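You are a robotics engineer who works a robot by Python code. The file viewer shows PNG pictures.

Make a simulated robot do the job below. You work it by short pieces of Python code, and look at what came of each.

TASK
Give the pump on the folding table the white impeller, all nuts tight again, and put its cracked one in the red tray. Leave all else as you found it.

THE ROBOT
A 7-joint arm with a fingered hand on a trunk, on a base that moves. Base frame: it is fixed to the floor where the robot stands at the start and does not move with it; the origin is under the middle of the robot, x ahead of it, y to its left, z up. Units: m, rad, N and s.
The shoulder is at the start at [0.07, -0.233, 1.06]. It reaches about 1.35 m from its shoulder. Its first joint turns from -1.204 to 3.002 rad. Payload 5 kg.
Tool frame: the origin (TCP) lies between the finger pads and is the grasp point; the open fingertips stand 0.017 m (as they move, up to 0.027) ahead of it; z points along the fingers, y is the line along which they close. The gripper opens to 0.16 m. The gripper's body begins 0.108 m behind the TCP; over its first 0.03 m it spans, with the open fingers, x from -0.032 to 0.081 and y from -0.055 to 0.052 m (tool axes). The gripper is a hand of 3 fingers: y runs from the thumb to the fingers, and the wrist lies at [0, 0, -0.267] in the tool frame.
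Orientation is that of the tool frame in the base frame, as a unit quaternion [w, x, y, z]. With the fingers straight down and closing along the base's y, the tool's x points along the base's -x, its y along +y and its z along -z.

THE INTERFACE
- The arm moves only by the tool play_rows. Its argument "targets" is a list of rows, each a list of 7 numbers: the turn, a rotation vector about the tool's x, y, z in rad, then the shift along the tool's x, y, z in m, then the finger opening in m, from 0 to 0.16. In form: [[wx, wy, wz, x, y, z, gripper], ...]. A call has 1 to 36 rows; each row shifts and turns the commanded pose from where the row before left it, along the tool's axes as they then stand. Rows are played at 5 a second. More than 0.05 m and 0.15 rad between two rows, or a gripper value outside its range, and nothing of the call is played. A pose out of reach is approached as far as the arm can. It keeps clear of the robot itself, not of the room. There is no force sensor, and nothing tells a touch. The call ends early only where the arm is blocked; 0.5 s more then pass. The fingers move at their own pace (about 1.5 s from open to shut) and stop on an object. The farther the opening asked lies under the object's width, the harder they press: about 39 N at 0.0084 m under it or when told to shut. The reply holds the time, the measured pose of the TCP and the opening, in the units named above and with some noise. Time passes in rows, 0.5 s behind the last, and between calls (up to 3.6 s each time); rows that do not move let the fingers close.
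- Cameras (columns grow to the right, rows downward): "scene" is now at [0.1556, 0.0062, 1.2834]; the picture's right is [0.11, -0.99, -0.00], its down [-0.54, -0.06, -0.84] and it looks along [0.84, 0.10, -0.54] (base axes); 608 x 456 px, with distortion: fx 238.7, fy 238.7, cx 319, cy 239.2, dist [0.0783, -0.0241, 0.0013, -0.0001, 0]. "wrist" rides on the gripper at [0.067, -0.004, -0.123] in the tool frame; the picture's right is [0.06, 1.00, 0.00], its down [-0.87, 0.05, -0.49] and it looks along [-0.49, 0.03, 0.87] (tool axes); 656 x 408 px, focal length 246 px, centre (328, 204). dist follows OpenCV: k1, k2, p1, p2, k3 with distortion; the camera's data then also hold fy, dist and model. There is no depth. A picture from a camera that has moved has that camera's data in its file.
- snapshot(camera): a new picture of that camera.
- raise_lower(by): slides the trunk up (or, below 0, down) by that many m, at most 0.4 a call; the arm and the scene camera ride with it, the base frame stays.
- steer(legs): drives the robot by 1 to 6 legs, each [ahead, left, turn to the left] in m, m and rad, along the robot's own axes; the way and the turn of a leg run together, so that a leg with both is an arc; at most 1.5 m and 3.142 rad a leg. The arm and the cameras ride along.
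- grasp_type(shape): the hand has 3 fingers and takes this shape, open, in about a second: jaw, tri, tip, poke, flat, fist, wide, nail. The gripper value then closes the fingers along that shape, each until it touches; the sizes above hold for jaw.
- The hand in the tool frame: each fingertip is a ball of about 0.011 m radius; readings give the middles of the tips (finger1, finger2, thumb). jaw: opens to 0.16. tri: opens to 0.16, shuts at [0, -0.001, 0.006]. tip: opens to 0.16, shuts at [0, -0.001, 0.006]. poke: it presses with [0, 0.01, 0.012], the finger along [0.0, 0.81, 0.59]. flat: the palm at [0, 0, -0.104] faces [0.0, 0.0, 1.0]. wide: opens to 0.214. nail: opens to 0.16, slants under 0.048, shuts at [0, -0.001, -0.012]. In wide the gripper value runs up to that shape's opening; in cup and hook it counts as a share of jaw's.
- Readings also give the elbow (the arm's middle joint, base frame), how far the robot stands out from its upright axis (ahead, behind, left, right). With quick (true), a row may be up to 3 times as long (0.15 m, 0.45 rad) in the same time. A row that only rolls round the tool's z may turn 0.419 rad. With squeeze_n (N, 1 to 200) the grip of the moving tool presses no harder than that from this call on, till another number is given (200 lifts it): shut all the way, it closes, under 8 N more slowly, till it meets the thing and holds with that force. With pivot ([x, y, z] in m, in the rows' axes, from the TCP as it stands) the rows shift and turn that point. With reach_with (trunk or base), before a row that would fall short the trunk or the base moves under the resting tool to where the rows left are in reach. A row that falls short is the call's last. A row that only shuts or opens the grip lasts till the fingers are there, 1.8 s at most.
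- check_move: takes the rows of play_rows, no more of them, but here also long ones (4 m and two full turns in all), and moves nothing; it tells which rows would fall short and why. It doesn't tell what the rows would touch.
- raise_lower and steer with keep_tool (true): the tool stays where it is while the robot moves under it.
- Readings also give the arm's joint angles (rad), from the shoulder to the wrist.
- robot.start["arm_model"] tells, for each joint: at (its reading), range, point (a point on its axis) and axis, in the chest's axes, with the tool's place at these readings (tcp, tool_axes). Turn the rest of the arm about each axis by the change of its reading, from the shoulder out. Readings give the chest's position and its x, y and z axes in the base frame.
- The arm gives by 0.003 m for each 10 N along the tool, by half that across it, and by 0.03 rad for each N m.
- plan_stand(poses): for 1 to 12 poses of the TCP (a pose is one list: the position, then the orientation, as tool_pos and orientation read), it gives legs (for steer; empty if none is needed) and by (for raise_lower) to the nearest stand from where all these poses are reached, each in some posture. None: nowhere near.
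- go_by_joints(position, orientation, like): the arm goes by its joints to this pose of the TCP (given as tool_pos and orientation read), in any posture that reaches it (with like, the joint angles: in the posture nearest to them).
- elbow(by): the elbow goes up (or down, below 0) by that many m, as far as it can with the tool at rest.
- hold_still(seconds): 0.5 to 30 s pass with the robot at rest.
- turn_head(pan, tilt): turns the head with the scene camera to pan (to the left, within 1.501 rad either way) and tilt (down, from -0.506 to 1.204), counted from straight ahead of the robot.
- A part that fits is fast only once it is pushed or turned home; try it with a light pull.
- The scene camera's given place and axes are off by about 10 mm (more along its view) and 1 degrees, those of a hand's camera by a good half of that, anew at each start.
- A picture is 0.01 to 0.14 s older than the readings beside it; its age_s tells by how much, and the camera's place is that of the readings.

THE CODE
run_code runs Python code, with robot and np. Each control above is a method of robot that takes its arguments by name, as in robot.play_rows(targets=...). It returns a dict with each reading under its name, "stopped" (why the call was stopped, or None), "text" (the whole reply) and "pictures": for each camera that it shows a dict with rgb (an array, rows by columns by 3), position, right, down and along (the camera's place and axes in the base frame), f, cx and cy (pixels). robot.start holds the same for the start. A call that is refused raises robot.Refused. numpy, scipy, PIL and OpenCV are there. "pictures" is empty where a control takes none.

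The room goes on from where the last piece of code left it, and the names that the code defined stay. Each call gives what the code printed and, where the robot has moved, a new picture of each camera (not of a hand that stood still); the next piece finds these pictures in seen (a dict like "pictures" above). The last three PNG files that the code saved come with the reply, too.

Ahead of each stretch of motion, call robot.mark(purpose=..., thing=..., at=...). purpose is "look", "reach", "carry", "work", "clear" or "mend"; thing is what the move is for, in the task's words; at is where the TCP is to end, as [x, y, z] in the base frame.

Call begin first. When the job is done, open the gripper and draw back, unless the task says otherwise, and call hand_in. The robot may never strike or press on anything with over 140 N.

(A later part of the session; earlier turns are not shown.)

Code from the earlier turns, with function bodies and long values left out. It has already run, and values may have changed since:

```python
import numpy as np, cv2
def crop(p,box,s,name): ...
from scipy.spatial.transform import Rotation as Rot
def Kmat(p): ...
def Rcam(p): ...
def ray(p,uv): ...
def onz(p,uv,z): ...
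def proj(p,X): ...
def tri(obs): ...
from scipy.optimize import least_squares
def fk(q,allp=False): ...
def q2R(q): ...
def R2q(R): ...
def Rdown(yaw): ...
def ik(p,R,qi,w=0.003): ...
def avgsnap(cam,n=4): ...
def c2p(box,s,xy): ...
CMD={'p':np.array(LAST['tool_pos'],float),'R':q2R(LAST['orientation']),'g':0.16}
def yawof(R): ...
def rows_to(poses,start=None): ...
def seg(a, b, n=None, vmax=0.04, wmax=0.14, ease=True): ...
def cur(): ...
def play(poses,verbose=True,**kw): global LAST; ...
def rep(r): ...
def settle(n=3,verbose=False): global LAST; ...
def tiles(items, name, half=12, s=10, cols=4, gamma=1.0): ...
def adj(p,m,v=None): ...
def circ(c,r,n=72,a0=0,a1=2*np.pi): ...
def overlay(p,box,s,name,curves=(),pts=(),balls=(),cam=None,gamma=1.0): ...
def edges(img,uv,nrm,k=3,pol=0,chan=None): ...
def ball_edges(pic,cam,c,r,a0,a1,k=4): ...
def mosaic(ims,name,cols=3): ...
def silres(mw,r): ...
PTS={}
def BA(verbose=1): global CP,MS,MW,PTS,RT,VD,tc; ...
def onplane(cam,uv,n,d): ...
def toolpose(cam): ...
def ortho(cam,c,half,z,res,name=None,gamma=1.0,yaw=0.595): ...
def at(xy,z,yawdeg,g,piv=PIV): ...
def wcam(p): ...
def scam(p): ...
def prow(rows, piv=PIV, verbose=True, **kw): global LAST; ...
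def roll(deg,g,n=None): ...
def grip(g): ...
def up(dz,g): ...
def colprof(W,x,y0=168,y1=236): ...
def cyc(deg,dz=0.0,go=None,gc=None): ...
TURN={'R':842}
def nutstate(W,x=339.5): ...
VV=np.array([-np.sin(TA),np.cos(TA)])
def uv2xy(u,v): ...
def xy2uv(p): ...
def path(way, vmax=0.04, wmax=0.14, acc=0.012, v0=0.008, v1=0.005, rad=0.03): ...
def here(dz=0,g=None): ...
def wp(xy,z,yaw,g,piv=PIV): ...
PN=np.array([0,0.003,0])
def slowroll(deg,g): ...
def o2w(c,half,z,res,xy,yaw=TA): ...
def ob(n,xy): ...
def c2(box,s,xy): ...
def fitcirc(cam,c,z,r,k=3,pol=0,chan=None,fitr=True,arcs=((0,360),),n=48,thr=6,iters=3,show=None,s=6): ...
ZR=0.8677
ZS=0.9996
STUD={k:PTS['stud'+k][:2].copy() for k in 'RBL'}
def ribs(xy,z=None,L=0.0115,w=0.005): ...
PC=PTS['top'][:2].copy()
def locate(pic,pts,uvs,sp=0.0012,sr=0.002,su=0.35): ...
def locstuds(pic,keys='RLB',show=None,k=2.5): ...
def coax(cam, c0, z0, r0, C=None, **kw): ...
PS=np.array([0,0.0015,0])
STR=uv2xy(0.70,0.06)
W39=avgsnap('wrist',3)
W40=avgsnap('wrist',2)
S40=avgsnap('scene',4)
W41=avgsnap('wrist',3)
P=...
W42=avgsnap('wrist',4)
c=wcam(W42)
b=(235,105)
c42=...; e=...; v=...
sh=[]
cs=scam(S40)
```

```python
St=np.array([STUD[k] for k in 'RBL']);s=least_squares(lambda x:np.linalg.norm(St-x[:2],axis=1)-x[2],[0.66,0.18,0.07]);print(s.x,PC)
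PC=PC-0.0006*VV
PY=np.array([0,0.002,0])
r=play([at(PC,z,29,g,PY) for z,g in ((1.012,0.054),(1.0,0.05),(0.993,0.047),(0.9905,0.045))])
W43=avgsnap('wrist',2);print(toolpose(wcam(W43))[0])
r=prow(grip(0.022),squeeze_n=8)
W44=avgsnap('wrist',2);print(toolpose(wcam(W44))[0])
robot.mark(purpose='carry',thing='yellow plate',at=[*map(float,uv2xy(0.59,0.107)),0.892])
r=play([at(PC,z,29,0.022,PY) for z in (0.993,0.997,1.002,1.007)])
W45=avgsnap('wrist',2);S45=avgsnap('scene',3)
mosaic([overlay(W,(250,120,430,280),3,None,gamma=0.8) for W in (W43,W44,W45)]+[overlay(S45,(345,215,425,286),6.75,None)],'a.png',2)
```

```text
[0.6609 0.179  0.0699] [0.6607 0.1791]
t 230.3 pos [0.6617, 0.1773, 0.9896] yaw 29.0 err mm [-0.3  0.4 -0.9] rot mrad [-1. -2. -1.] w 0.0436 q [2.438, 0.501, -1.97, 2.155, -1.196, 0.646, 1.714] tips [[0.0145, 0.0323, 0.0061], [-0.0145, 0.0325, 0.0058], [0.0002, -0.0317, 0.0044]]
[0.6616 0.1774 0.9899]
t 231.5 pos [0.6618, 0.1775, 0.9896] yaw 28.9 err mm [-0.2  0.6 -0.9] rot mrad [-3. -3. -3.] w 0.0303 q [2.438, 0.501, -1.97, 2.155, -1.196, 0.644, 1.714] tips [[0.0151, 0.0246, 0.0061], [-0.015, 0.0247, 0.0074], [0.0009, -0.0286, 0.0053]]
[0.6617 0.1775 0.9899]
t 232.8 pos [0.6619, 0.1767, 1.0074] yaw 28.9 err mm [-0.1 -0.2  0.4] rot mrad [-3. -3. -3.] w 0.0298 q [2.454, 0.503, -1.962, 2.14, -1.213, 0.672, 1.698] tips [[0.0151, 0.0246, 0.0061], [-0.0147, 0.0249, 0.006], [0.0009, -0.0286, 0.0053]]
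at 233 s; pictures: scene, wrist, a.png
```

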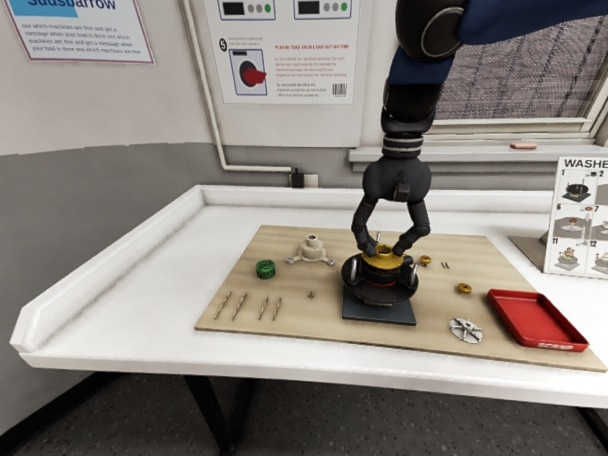

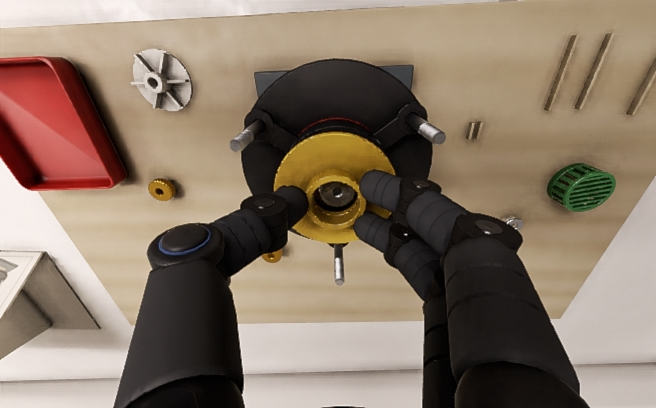

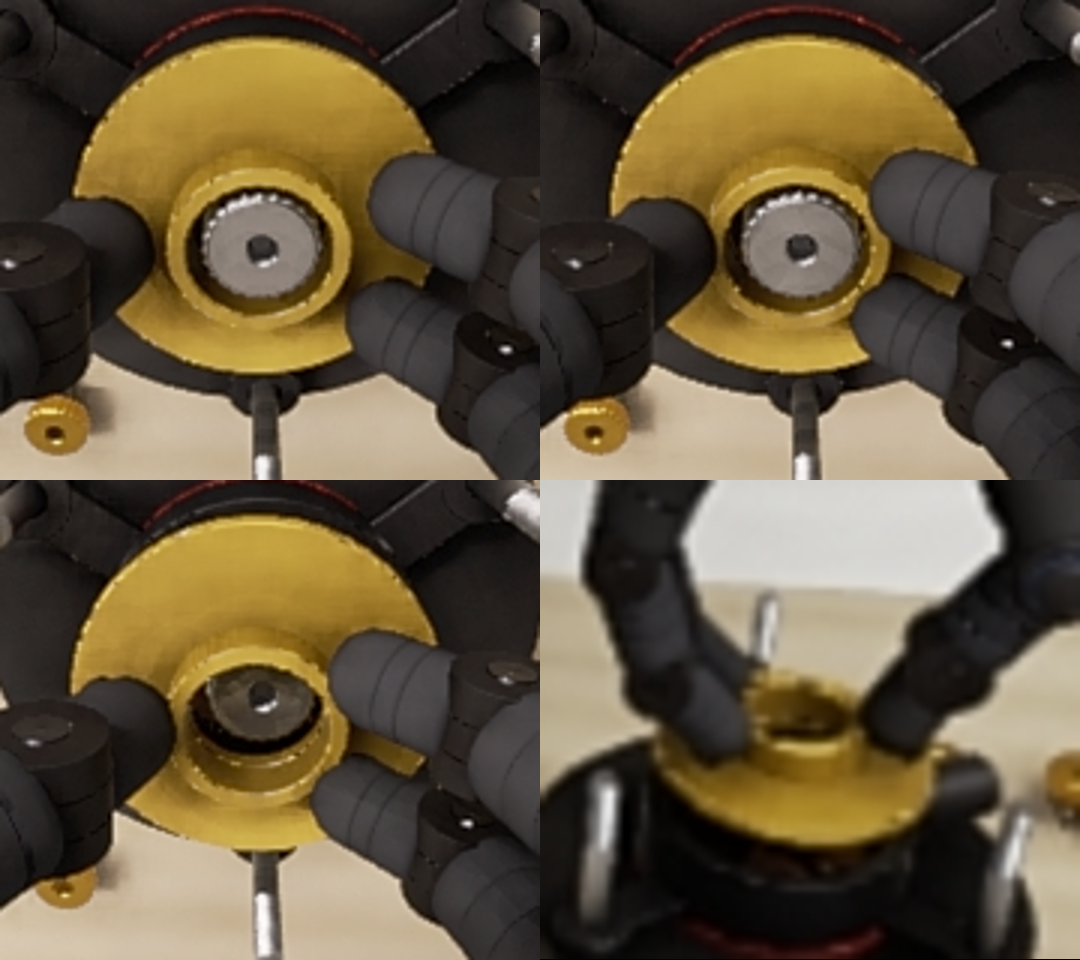

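```python
rr=np.array([xy2uv(onz(c42,uv,ZR)) for uv in [(560,37),(537,108),(594,36),(567,107)]]);print(rr)
print([xy2uv(onz(wcam(W40),uv,ZR)) for uv in [(226,43),(283,44),(391,65),(462,66),(102,95),(117,95),(88,60),(105,60)]])
PLT=uv2xy(*rr.mean(0))
P=path([here(),wp(PC,1.045,29,0.022,PY),wp(PLT,1.04,33,0.022,PY),wp(PLT,0.897,33,0.022,PY)],vmax=0.036,v0=0.008,acc=0.008,v1=0.004,rad=0.035)
print(len(P),[np.r_[xy2uv(p[0]),p[0][2]].round(3).tolist() for p in P])
r=play(P)
W46=avgsnap('wrist',2);S46=avgsnap('scene',4)
crop(S46,(335,220,435,310),11,'b.png');mosaic([overlay(W46,(240,90,440,280),3,None),overlay(S46,(230,265,315,335),7,None)],'a.png',2)
```

```text
[[ 0.5531 -0.0054]
 [ 0.6166 -0.0026]
 [ 0.5532  0.0261]
 [ 0.6165  0.0289]]
[array([ 0.6169, -0.0003]), array([0.6163, 0.029 ]), array([0.6236, 0.0856]), array([0.6227, 0.123 ]), array([ 0.6442, -0.075 ]), array([ 0.6439, -0.0664]), array([ 0.6271, -0.0752]), array([ 0.6268, -0.0661])]
16 [[0.647, -0.225, 1.014], [0.647, -0.224, 1.029], [0.643, -0.209, 1.043], [0.636, -0.18, 1.044], [0.627, -0.148, 1.043], [0.618, -0.116, 1.043], [0.61, -0.083, 1.042], [0.601, -0.051, 1.041], [0.592, -0.019, 1.04], [0.586, 0.007, 1.023], [0.585, 0.01, 0.99], [0.585, 0.01, 0.956], [0.585, 0.01, 0.93], [0.585, 0.01, 0.912], [0.585, 0.01, 0.901], [0.585, 0.01, 0.897]]
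t 236.3 pos [0.4801, 0.3356, 0.8988] yaw 32.5 err mm [ 1.3 -0.3  1.8] rot mrad [-7. -6. -8.] w 0.0298 q [2.269, 0.091, -1.836, 2.072, -1.061, 0.515, 2.049] tips [[0.0151, 0.0225, 0.006], [-0.0147, 0.0249, 0.006], [0.0009, -0.0286, 0.0053]]
at 236 s; pictures: scene, wrist, b.png, a.png
```

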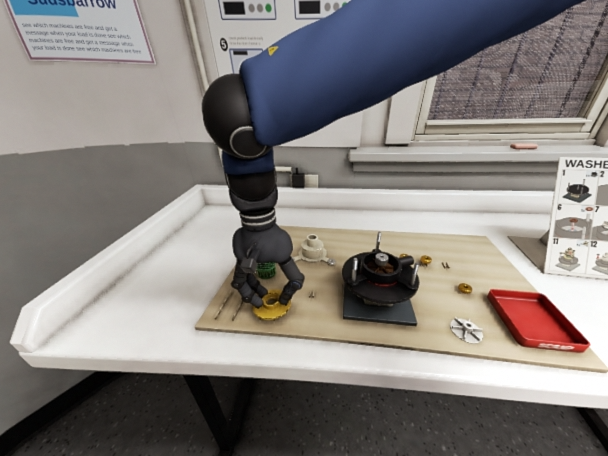

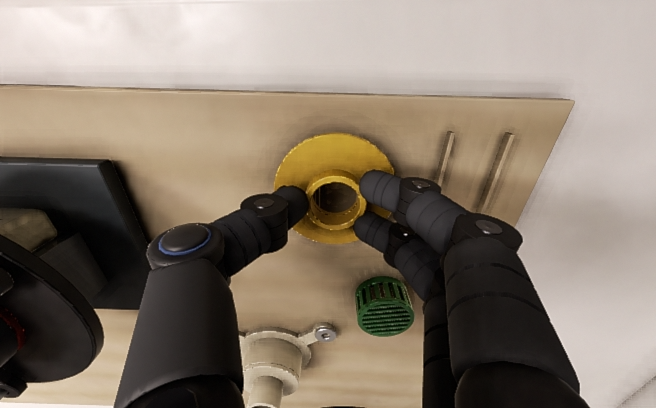

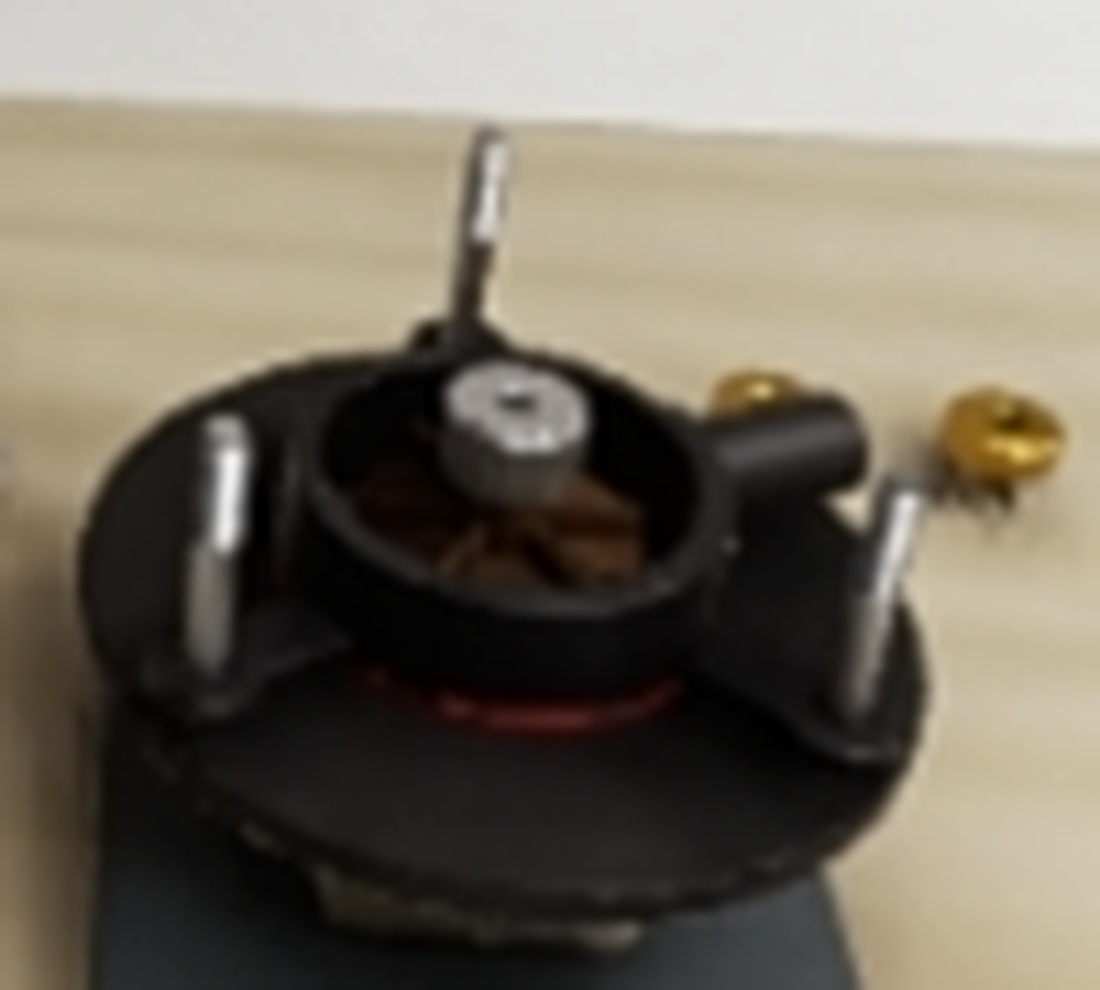

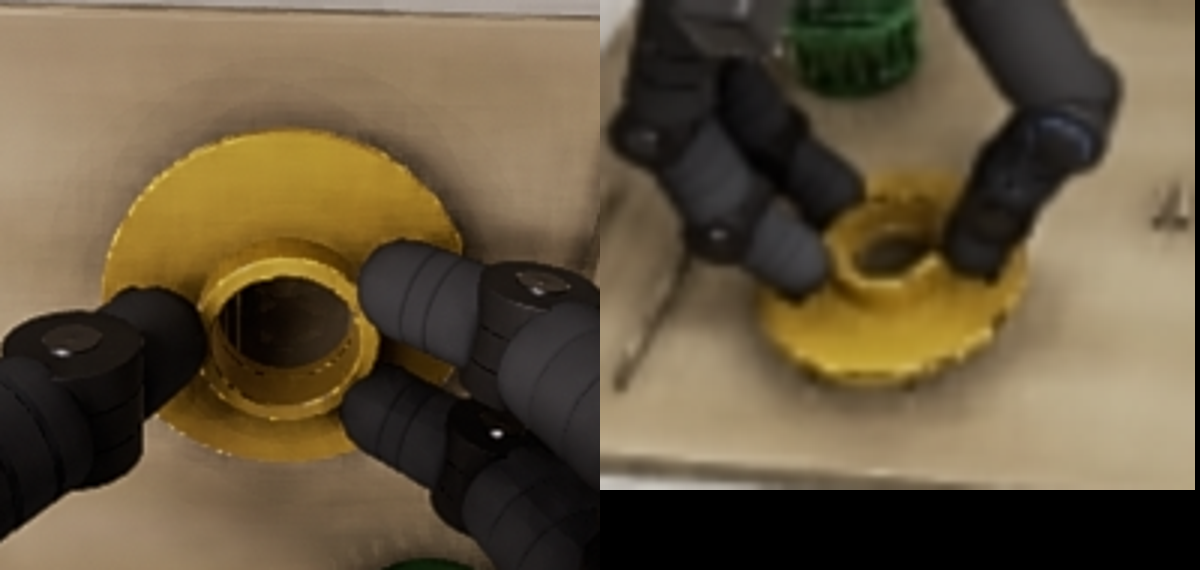

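```python
r=play([at(PLT,z,33,0.022,PY) for z in (0.894,0.892,0.8905)])
W47=avgsnap('wrist',2);print(toolpose(wcam(W47))[0])
mosaic([overlay(W,(240,90,440,280),3,None) for W in (W46,W47)],'a.png',2)
```

```text
t 237.2 pos [0.4811, 0.3371, 0.8972] yaw 32.6 err mm [2.3 1.2 6.7] rot mrad [ 3. -3. -6.] w 0.0317 q [2.265, 0.093, -1.834, 2.073, -1.059, 0.506, 2.046] tips [[0.0151, 0.0225, 0.006], [-0.0147, 0.0249, 0.006], [-0.0002, -0.0277, 0.0042]]
[0.4803 0.3372 0.8975]
at 237 s; pictures: scene, wrist, a.png
```

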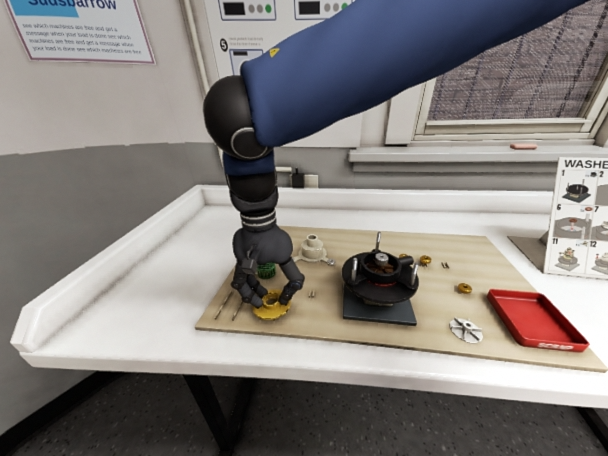

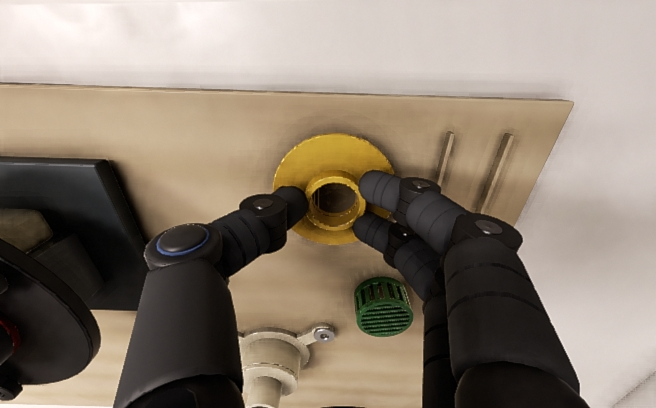

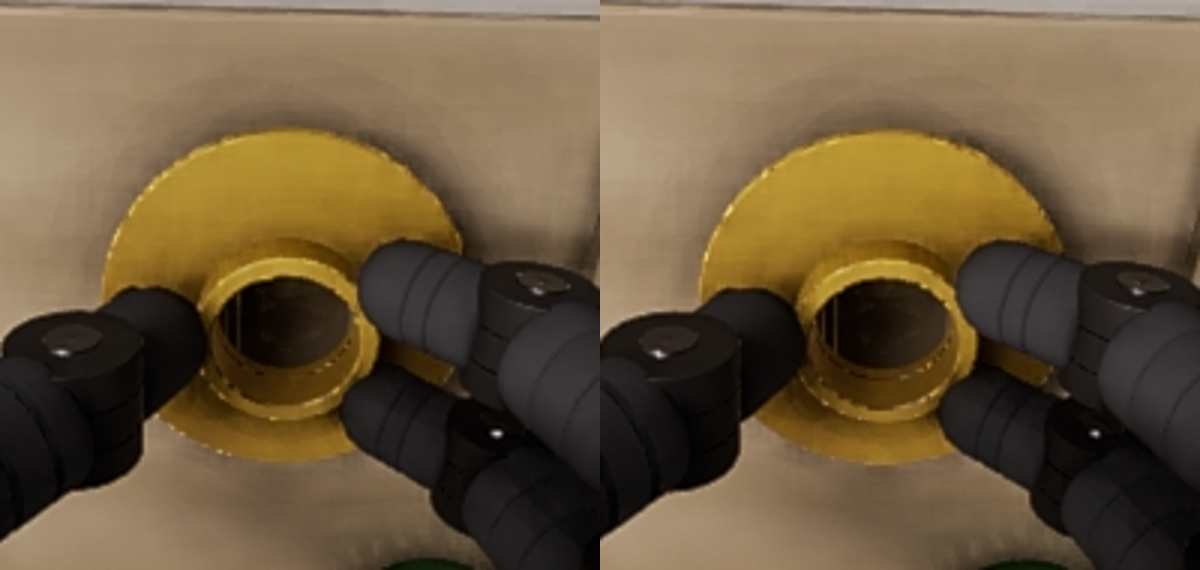

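```python
robot.mark(purpose='clear',thing='yellow plate',at=[*map(float,PLT),0.898])
r=prow(up(0.0075,0.022)+grip(0.048))
W48=avgsnap('wrist',3)
robot.mark(purpose='reach',thing='impeller nut',at=[*map(float,PC),0.983])
P=path([here(),wp(PLT,1.04,33,0.048,PN),wp(PC,1.04,29,0.038,PN),wp(PC,1.02,29,0.038,PN)],v0=0.012,acc=0.012,v1=0.008,rad=0.04)
r=play(P)
W49=avgsnap('wrist',4);c=wcam(W49);print(toolpose(c)[0])
overlay(W49,(235,105,445,285),5.3,'b.png',[circ([*STUD[k],ZS],0.0033,20) for k in 'RLB'],cam=c,gamma=0.55)
S49=avgsnap('scene',2)
for dp in (0.15,0.2,0.25,0.3):
    q=dict(S49);Rz=Rot.from_euler('z',-dp).as_matrix()
    for k in('right','down','along'): q[k]=Rz@S49[k]
    print(dp,proj(q,[np.r_[uv2xy(0.82,v),0.98] for v in(-0.66,-0.82,-0.89,-0.97)]).round(0).tolist())
mosaic([overlay(W,(240,90,440,280),3,None) for W in (W47,W48)],'a.png',2)
```

```text
t 239.0 pos [0.4811, 0.337, 0.8971] yaw 32.9 err mm [ 2.3  1.1 -0.9] rot mrad [-1. -4. -2.] w 0.0455 q [2.265, 0.093, -1.833, 2.075, -1.061, 0.508, 2.046] tips [[0.0151, 0.0319, 0.0052], [-0.0149, 0.031, 0.0051], [-0.0004, -0.0317, 0.0034]]
t 242.1 pos [0.6613, 0.1767, 1.0205] yaw 29.1 err mm [-1.1  0.7  0.5] rot mrad [-4. -7.  1.] w 0.0404 q [2.473, 0.501, -1.958, 2.131, -1.225, 0.693, 1.684] tips [[0.0154, 0.03, 0.0063], [-0.015, 0.03, 0.0064], [0.0006, -0.0324, 0.0057]]
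[0.6624 0.1765 1.0192]
0.15 [[501.0, 211.0], [562.0, 210.0], [588.0, 209.0], [618.0, 209.0]]
0.2 [[484.0, 208.0], [540.0, 205.0], [565.0, 204.0], [592.0, 203.0]]
0.25 [[468.0, 205.0], [520.0, 201.0], [543.0, 199.0], [568.0, 198.0]]
0.3 [[453.0, 202.0], [502.0, 197.0], [522.0, 195.0], [546.0, 193.0]]
at 242 s; pictures: scene, wrist, b.png, a.png
```

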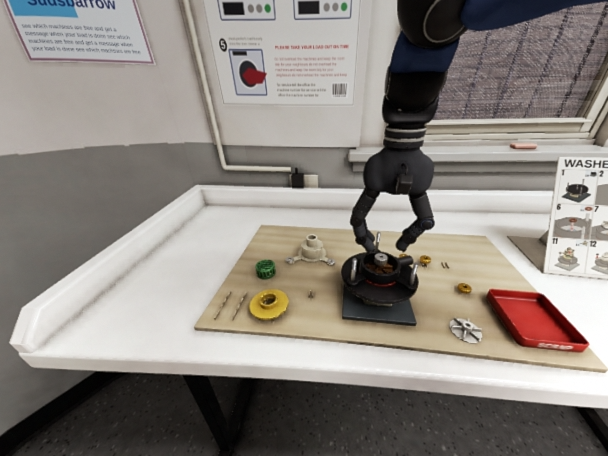

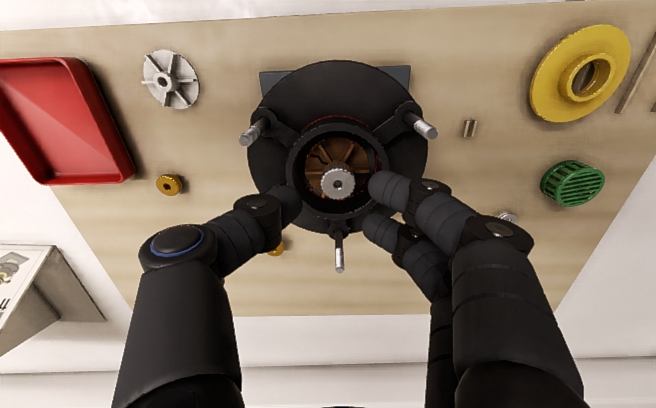

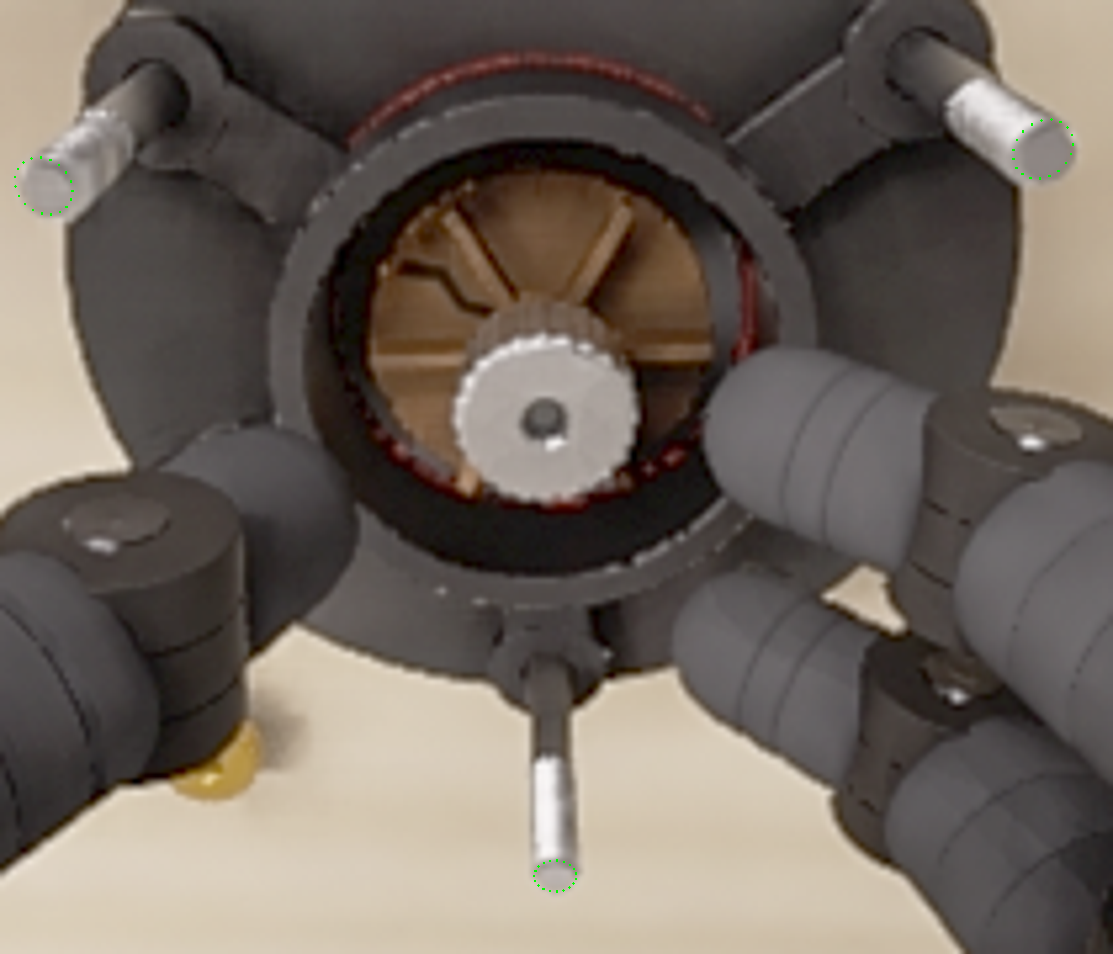

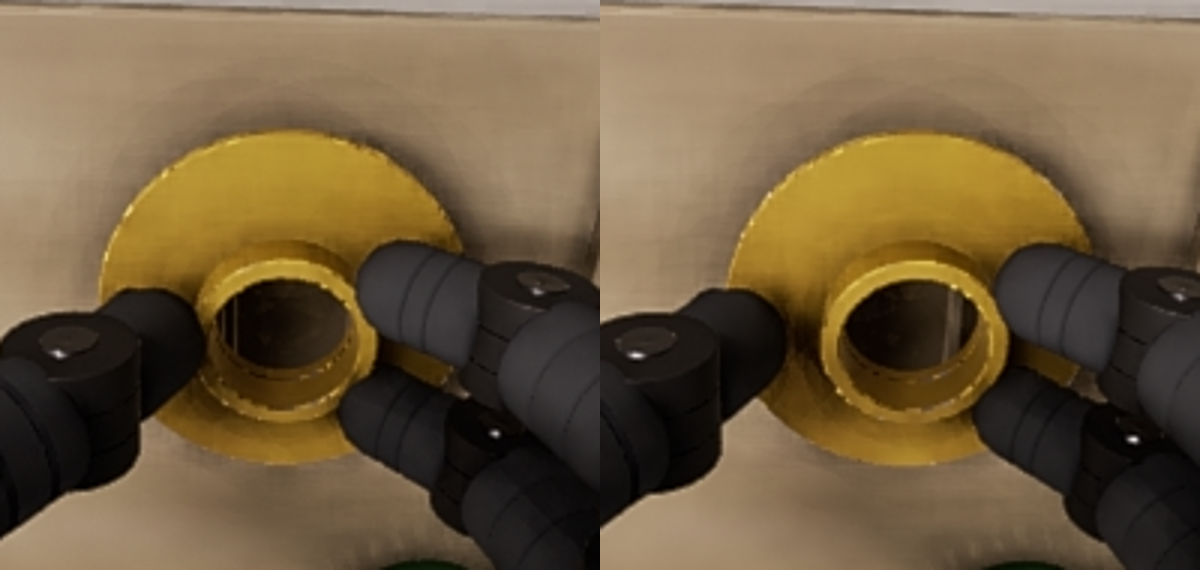

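```python
robot.mark(purpose='look',thing='instruction card',at=[float(x) for x in CMD['p']])
r=robot.turn_head(pan=-0.06,tilt=0.569)
S50=avgsnap('scene',10)
crop(S50,(490,135,608,275),8,'a.png')
b=(235,105)
c49,v,e=locate(W49,np.array([PTS['studR'],PTS['studL'],PTS['studB']]),np.array([c2p(b,5.3,x) for x in[(47,189),(1042,153),(555,877)]]));print(v,e,toolpose(c49)[0])
sh=[]
print('rim in',coax(c49,PC,0.967,0.036,k=3,arcs=((-20,70),(140,290)),show=sh,thr=2))
print('rim out',coax(c49,PC,0.967,0.042,k=2,arcs=((-20,70),(140,290)),show=sh,thr=1.5))
print('imp',coax(c49,PC,0.944,0.029,k=3,pol=-1,arcs=((110,310),),show=sh,thr=2))
print('nut top',coax(c49,PC,0.981,0.0125,k=2,pol=-1,arcs=((-80,140),),show=sh))
print('nut bot',coax(c49,PC,0.966,0.013,k=2,arcs=((160,260),),fitr=False,show=sh,thr=2))
print('nut bore',coax(c49,PC,0.981,0.0033,k=2,pol=1,n=20,show=sh))
mosaic(sh,'b.png',3)
```

```text
[-0.0003 -0.0003  0.0004 -0.0003  0.0002  0.0005] [[-0.1183  0.0346]
 [ 0.0289  0.0113]
 [ 0.1105 -0.0732]] [0.662  0.1762 1.0196]
rim in z 0.9658 r 0.0363 side 0.0004 n 32 res 0.00012
rim out z 0.9664 r 0.0420 side -0.0001 n 31 res 0.00021
imp z 0.9510 r 0.0276 side 0.0004 n 25 res 0.00031
nut top z 0.9811 r 0.0128 side 0.0006 n 29 res 0.00018
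nut bot z 0.9668 r 0.0129 side 0.0002 n 13 res 0.00010
nut bore z 0.9807 r 0.0034 side 0.0005 n 20 res 0.00012
at 243 s; pictures: scene, wrist, a.png, b.png
```

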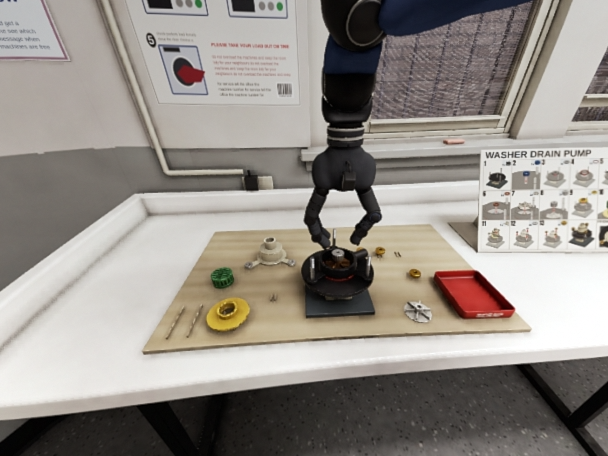

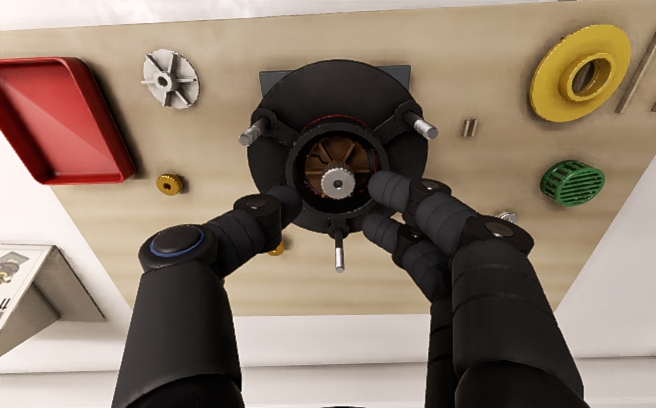

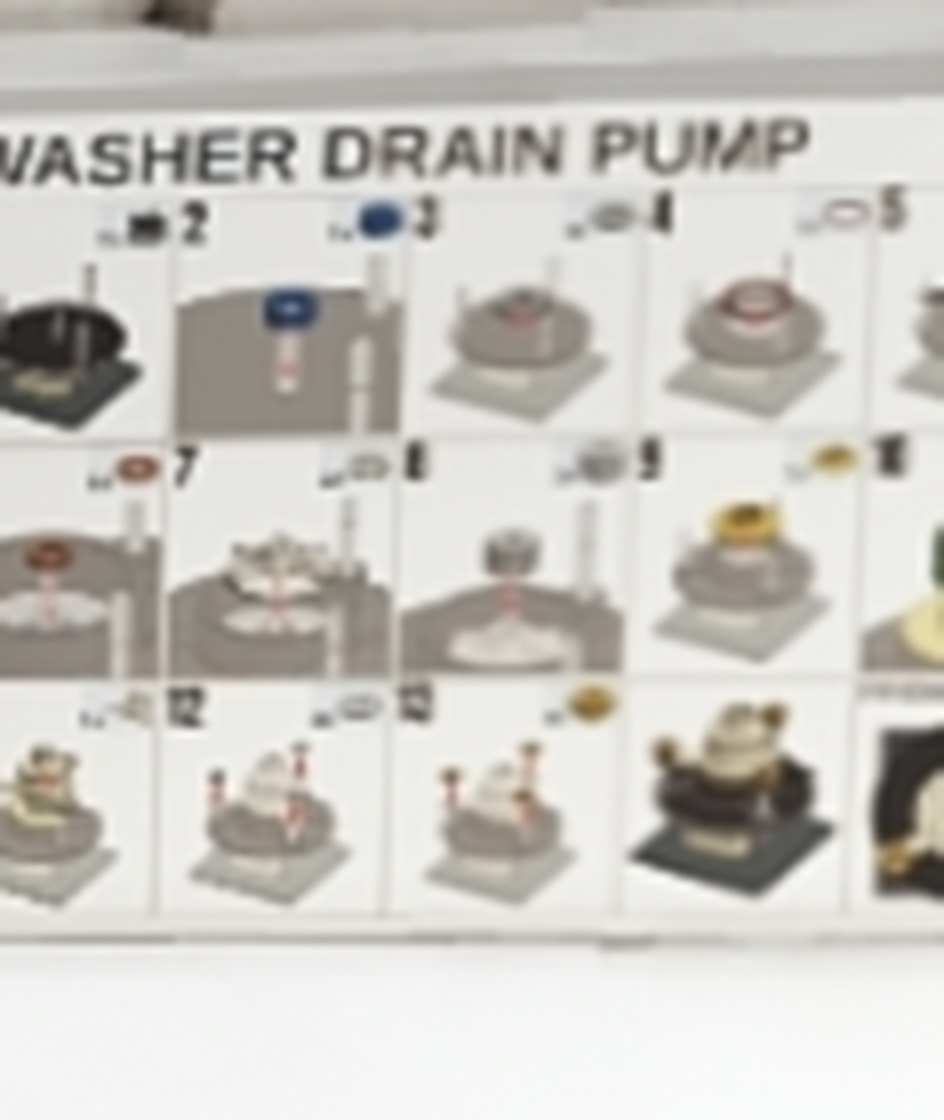

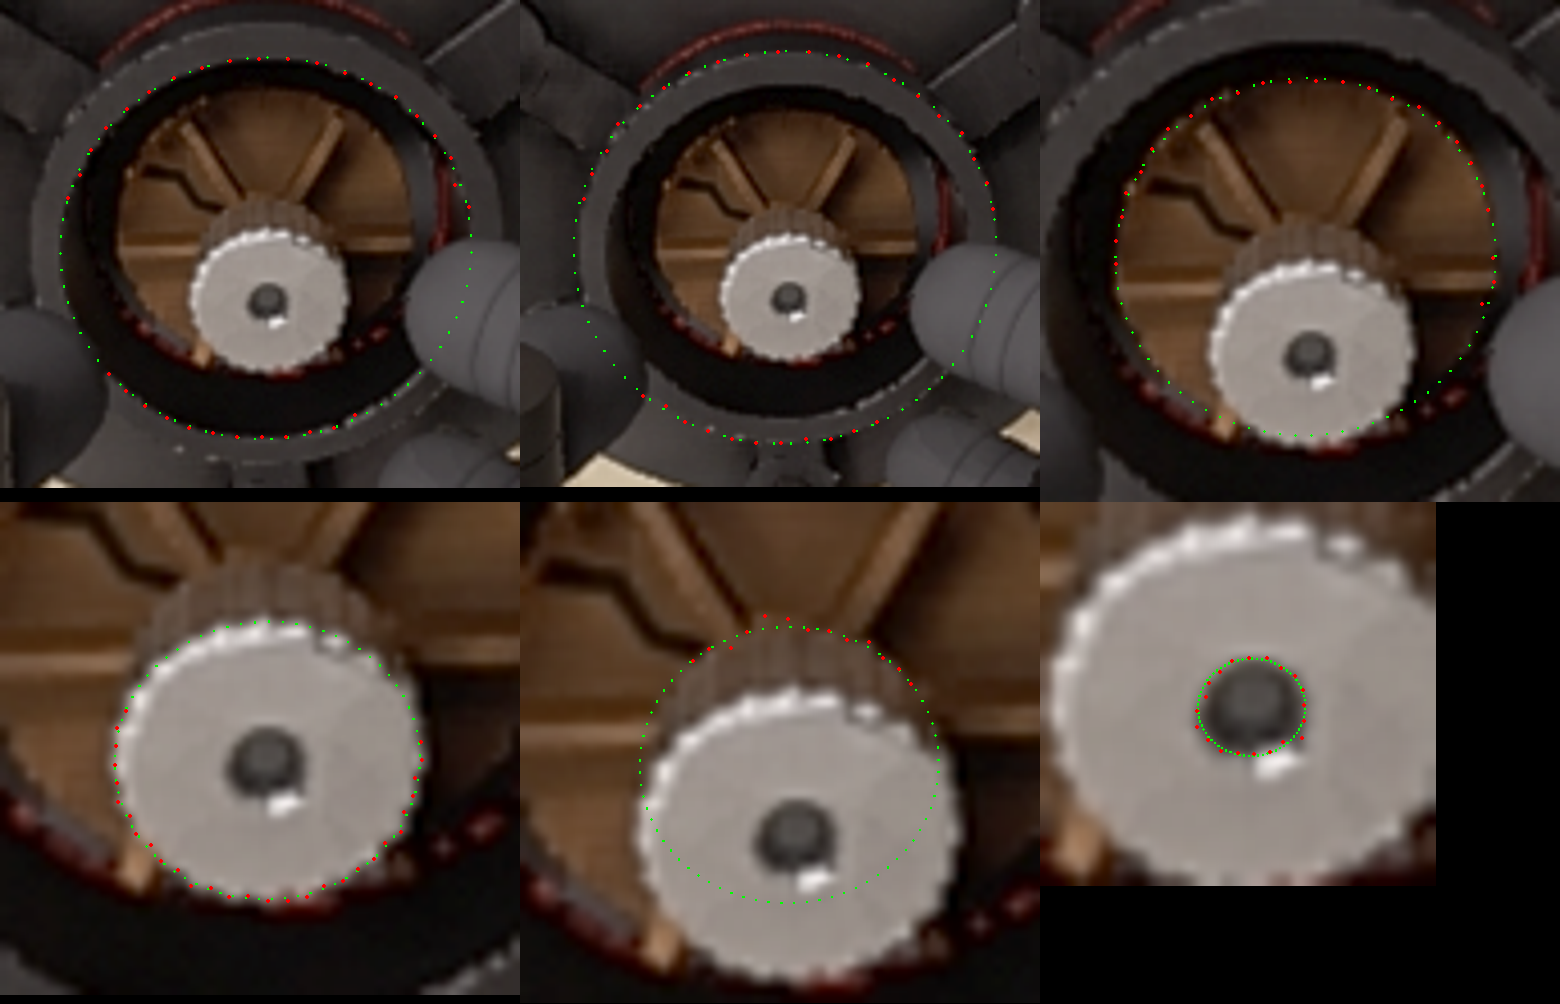

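```python
PC=PC+0.0002*VV
robot.mark(purpose='reach',thing='impeller nut',at=[*map(float,PC),0.986])
P=path([here(),wp(PC,1.005,-33,0.032,PN),wp(PC,0.9858,-35,0.029,PN)],v0=0.015,acc=0.015,v1=0.005,rad=0.015)
print(len(P))
r=play(P)
W51=avgsnap('wrist',3);c=wcam(W51);print(toolpose(c)[0])
sh=[];o=fitcirc(c,PC,0.981,0.0034,k=3,pol=1,n=20,show=sh);pt,Rt=toolpose(c);x=Rt.T@(np.r_[o[0],0.981]-pt);print(o,x)
overlay(W51,(250,120,430,290),6,'a.png',[circ([*o[0],0.981],0.0128)],cam=c,gamma=0.6)
```

```text
11
t 245.9 pos [0.6597, 0.1776, 0.9862] yaw -35.3 err mm [0.5 1.3 0.4] rot mrad [-1. -4. -5.] w 0.0302 q [2.428, 0.503, -1.967, 2.162, -1.196, 0.634, 2.841] tips [[0.015, 0.0242, 0.0069], [-0.0151, 0.0252, 0.0069], [0.0003, -0.0267, 0.004]]
[0.6608 0.1765 0.9847]
(array([0.6613, 0.1796]), np.float64(0.0037387924581141407), 20, 7.72128916752355e-05) [0.0014 0.0028 0.0037]
at 246 s; pictures: scene, wrist, a.png
```

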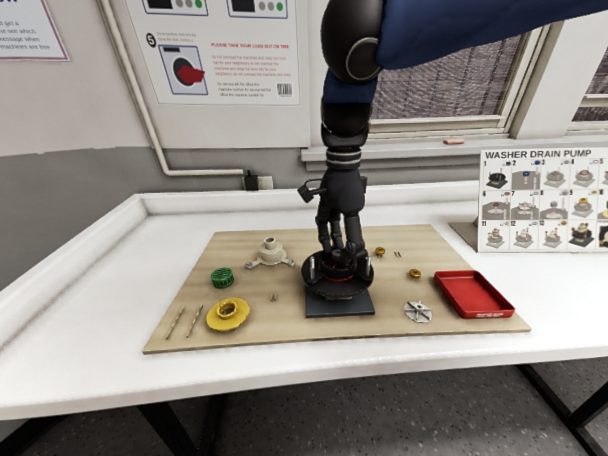

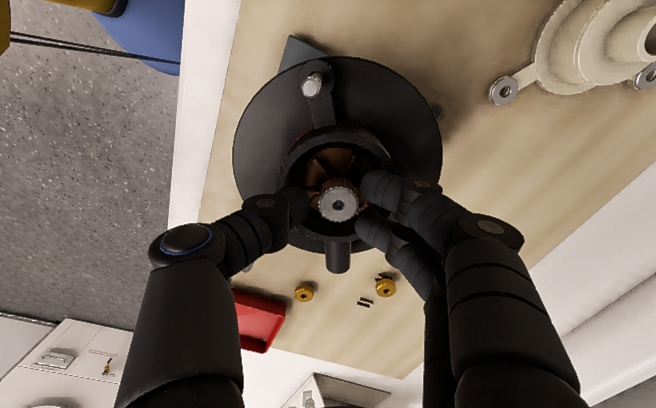

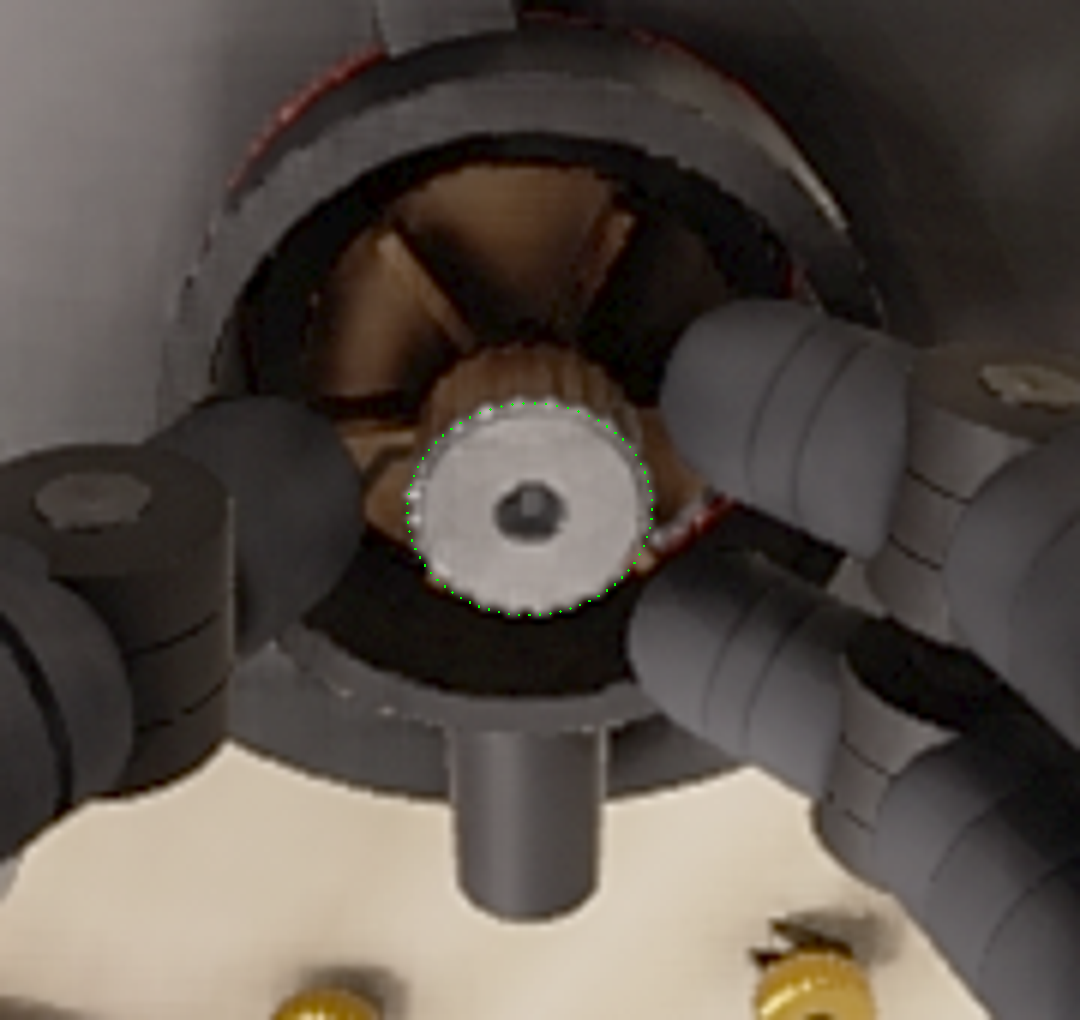

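```python
robot.mark(purpose='work',thing='impeller nut',at=[*map(float,PC),0.986])
GC2=0.008
r=prow([[0,0,0,0.0008,0,0.0004,0.027]]+grip(GC2)+slowroll(40,GC2),piv=PN,squeeze_n=22)
W52=avgsnap('wrist',3)
a=ortho(wcam(W51),PC,0.045,0.955,0.00017,gamma=0.55);b=ortho(wcam(W52),PC,0.045,0.955,0.00017,gamma=0.55)
mosaic([a,b,overlay(W51,(300,165,380,240),6.6,None,gamma=0.6),overlay(W52,(300,165,380,240),6.6,None,gamma=0.6)],'a.png',2)
```

```text
t 248.7 pos [0.6589, 0.1764, 0.9852] yaw 4.9 err mm [-1.6  0.1 -0.2] rot mrad [ 2. -4. -1.] w 0.0151 q [2.457, 0.496, -2.005, 2.166, -1.155, 0.642, 2.145] tips [[0.0152, 0.0164, 0.0053], [-0.0152, 0.0176, 0.0053], [-0.0004, -0.018, 0.0044]]
at 249 s; pictures: scene, wrist, a.png
```

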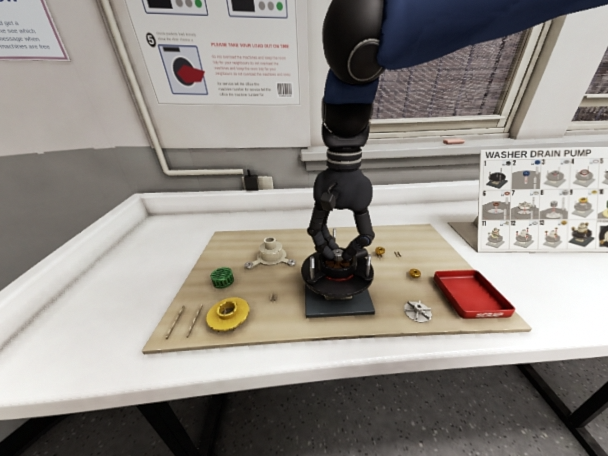

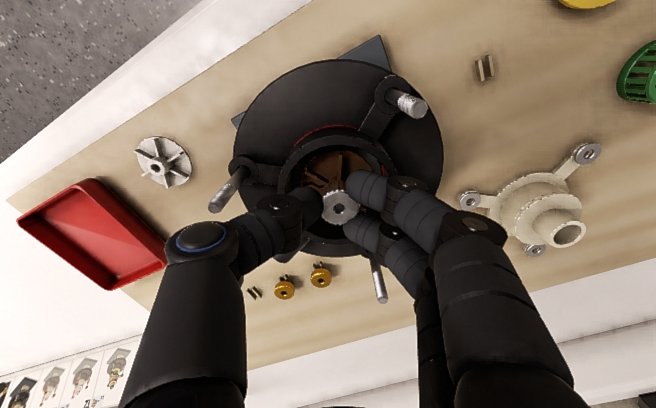

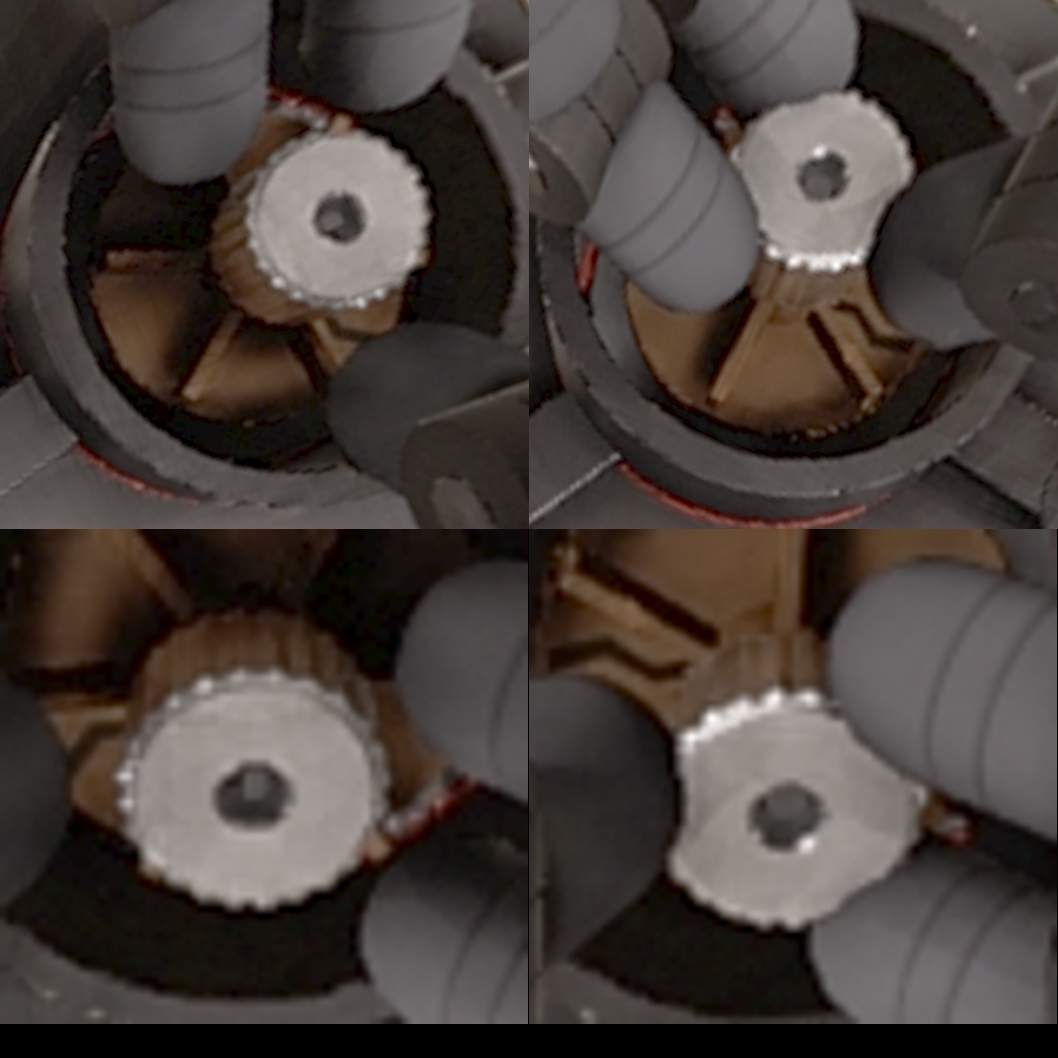

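```python
GO2=0.029
r=prow(roll(280,GC2),piv=PN,squeeze_n=15);TURN['I']=320
W53=avgsnap('wrist',2)
if not r['stopped']:
    r=prow(grip(GO2)+up(0.0012,GO2)+roll(-320,GO2)+up(0.0002,GO2)+grip(GC2),piv=PN)
    W54=avgsnap('wrist',2)
    r=prow(roll(320,GC2)+up(0.003,GC2),piv=PN);TURN['I']+=320
    W55=avgsnap('wrist',2)
mosaic([overlay(W,(300,160,380,240),6.6,None,gamma=0.6) for W in (W52,W53,W54,W55)],'a.png',2)
```

```text
t 251.8 pos [0.6563, 0.1783, 0.9857] yaw -75.0 err mm [-1.  -0.2  0.3] rot mrad [ 0. -3. -1.] w 0.0137 q [2.697, 0.349, -2.334, 2.183, -0.766, 0.703, -2.662] tips [[0.0149, 0.0169, 0.0061], [-0.0155, 0.0178, 0.0055], [-0.0003, -0.0176, 0.005]]
t 257.5 pos [0.6586, 0.1785, 0.9875] yaw -35.2 err mm [0.1 1.7 0.7] rot mrad [-3. -1. -3.] w 0.0142 q [2.381, 0.517, -1.902, 2.159, -1.257, 0.625, 2.834] tips [[0.0145, 0.0184, 0.0055], [-0.0158, 0.0178, 0.0071], [0.0, -0.0188, 0.0041]]
t 261.1 pos [0.6569, 0.1784, 0.9877] yaw -74.9 err mm [-0.4 -0.1 -2.1] rot mrad [-2. -6.  2.] w 0.0128 q [2.639, 0.393, -2.243, 2.176, -0.887, 0.695, -2.693] tips [[0.0145, 0.0184, 0.0055], [-0.0152, 0.0172, 0.0062], [0.0005, -0.018, 0.0055]]
at 261 s; pictures: scene, wrist, a.png
```

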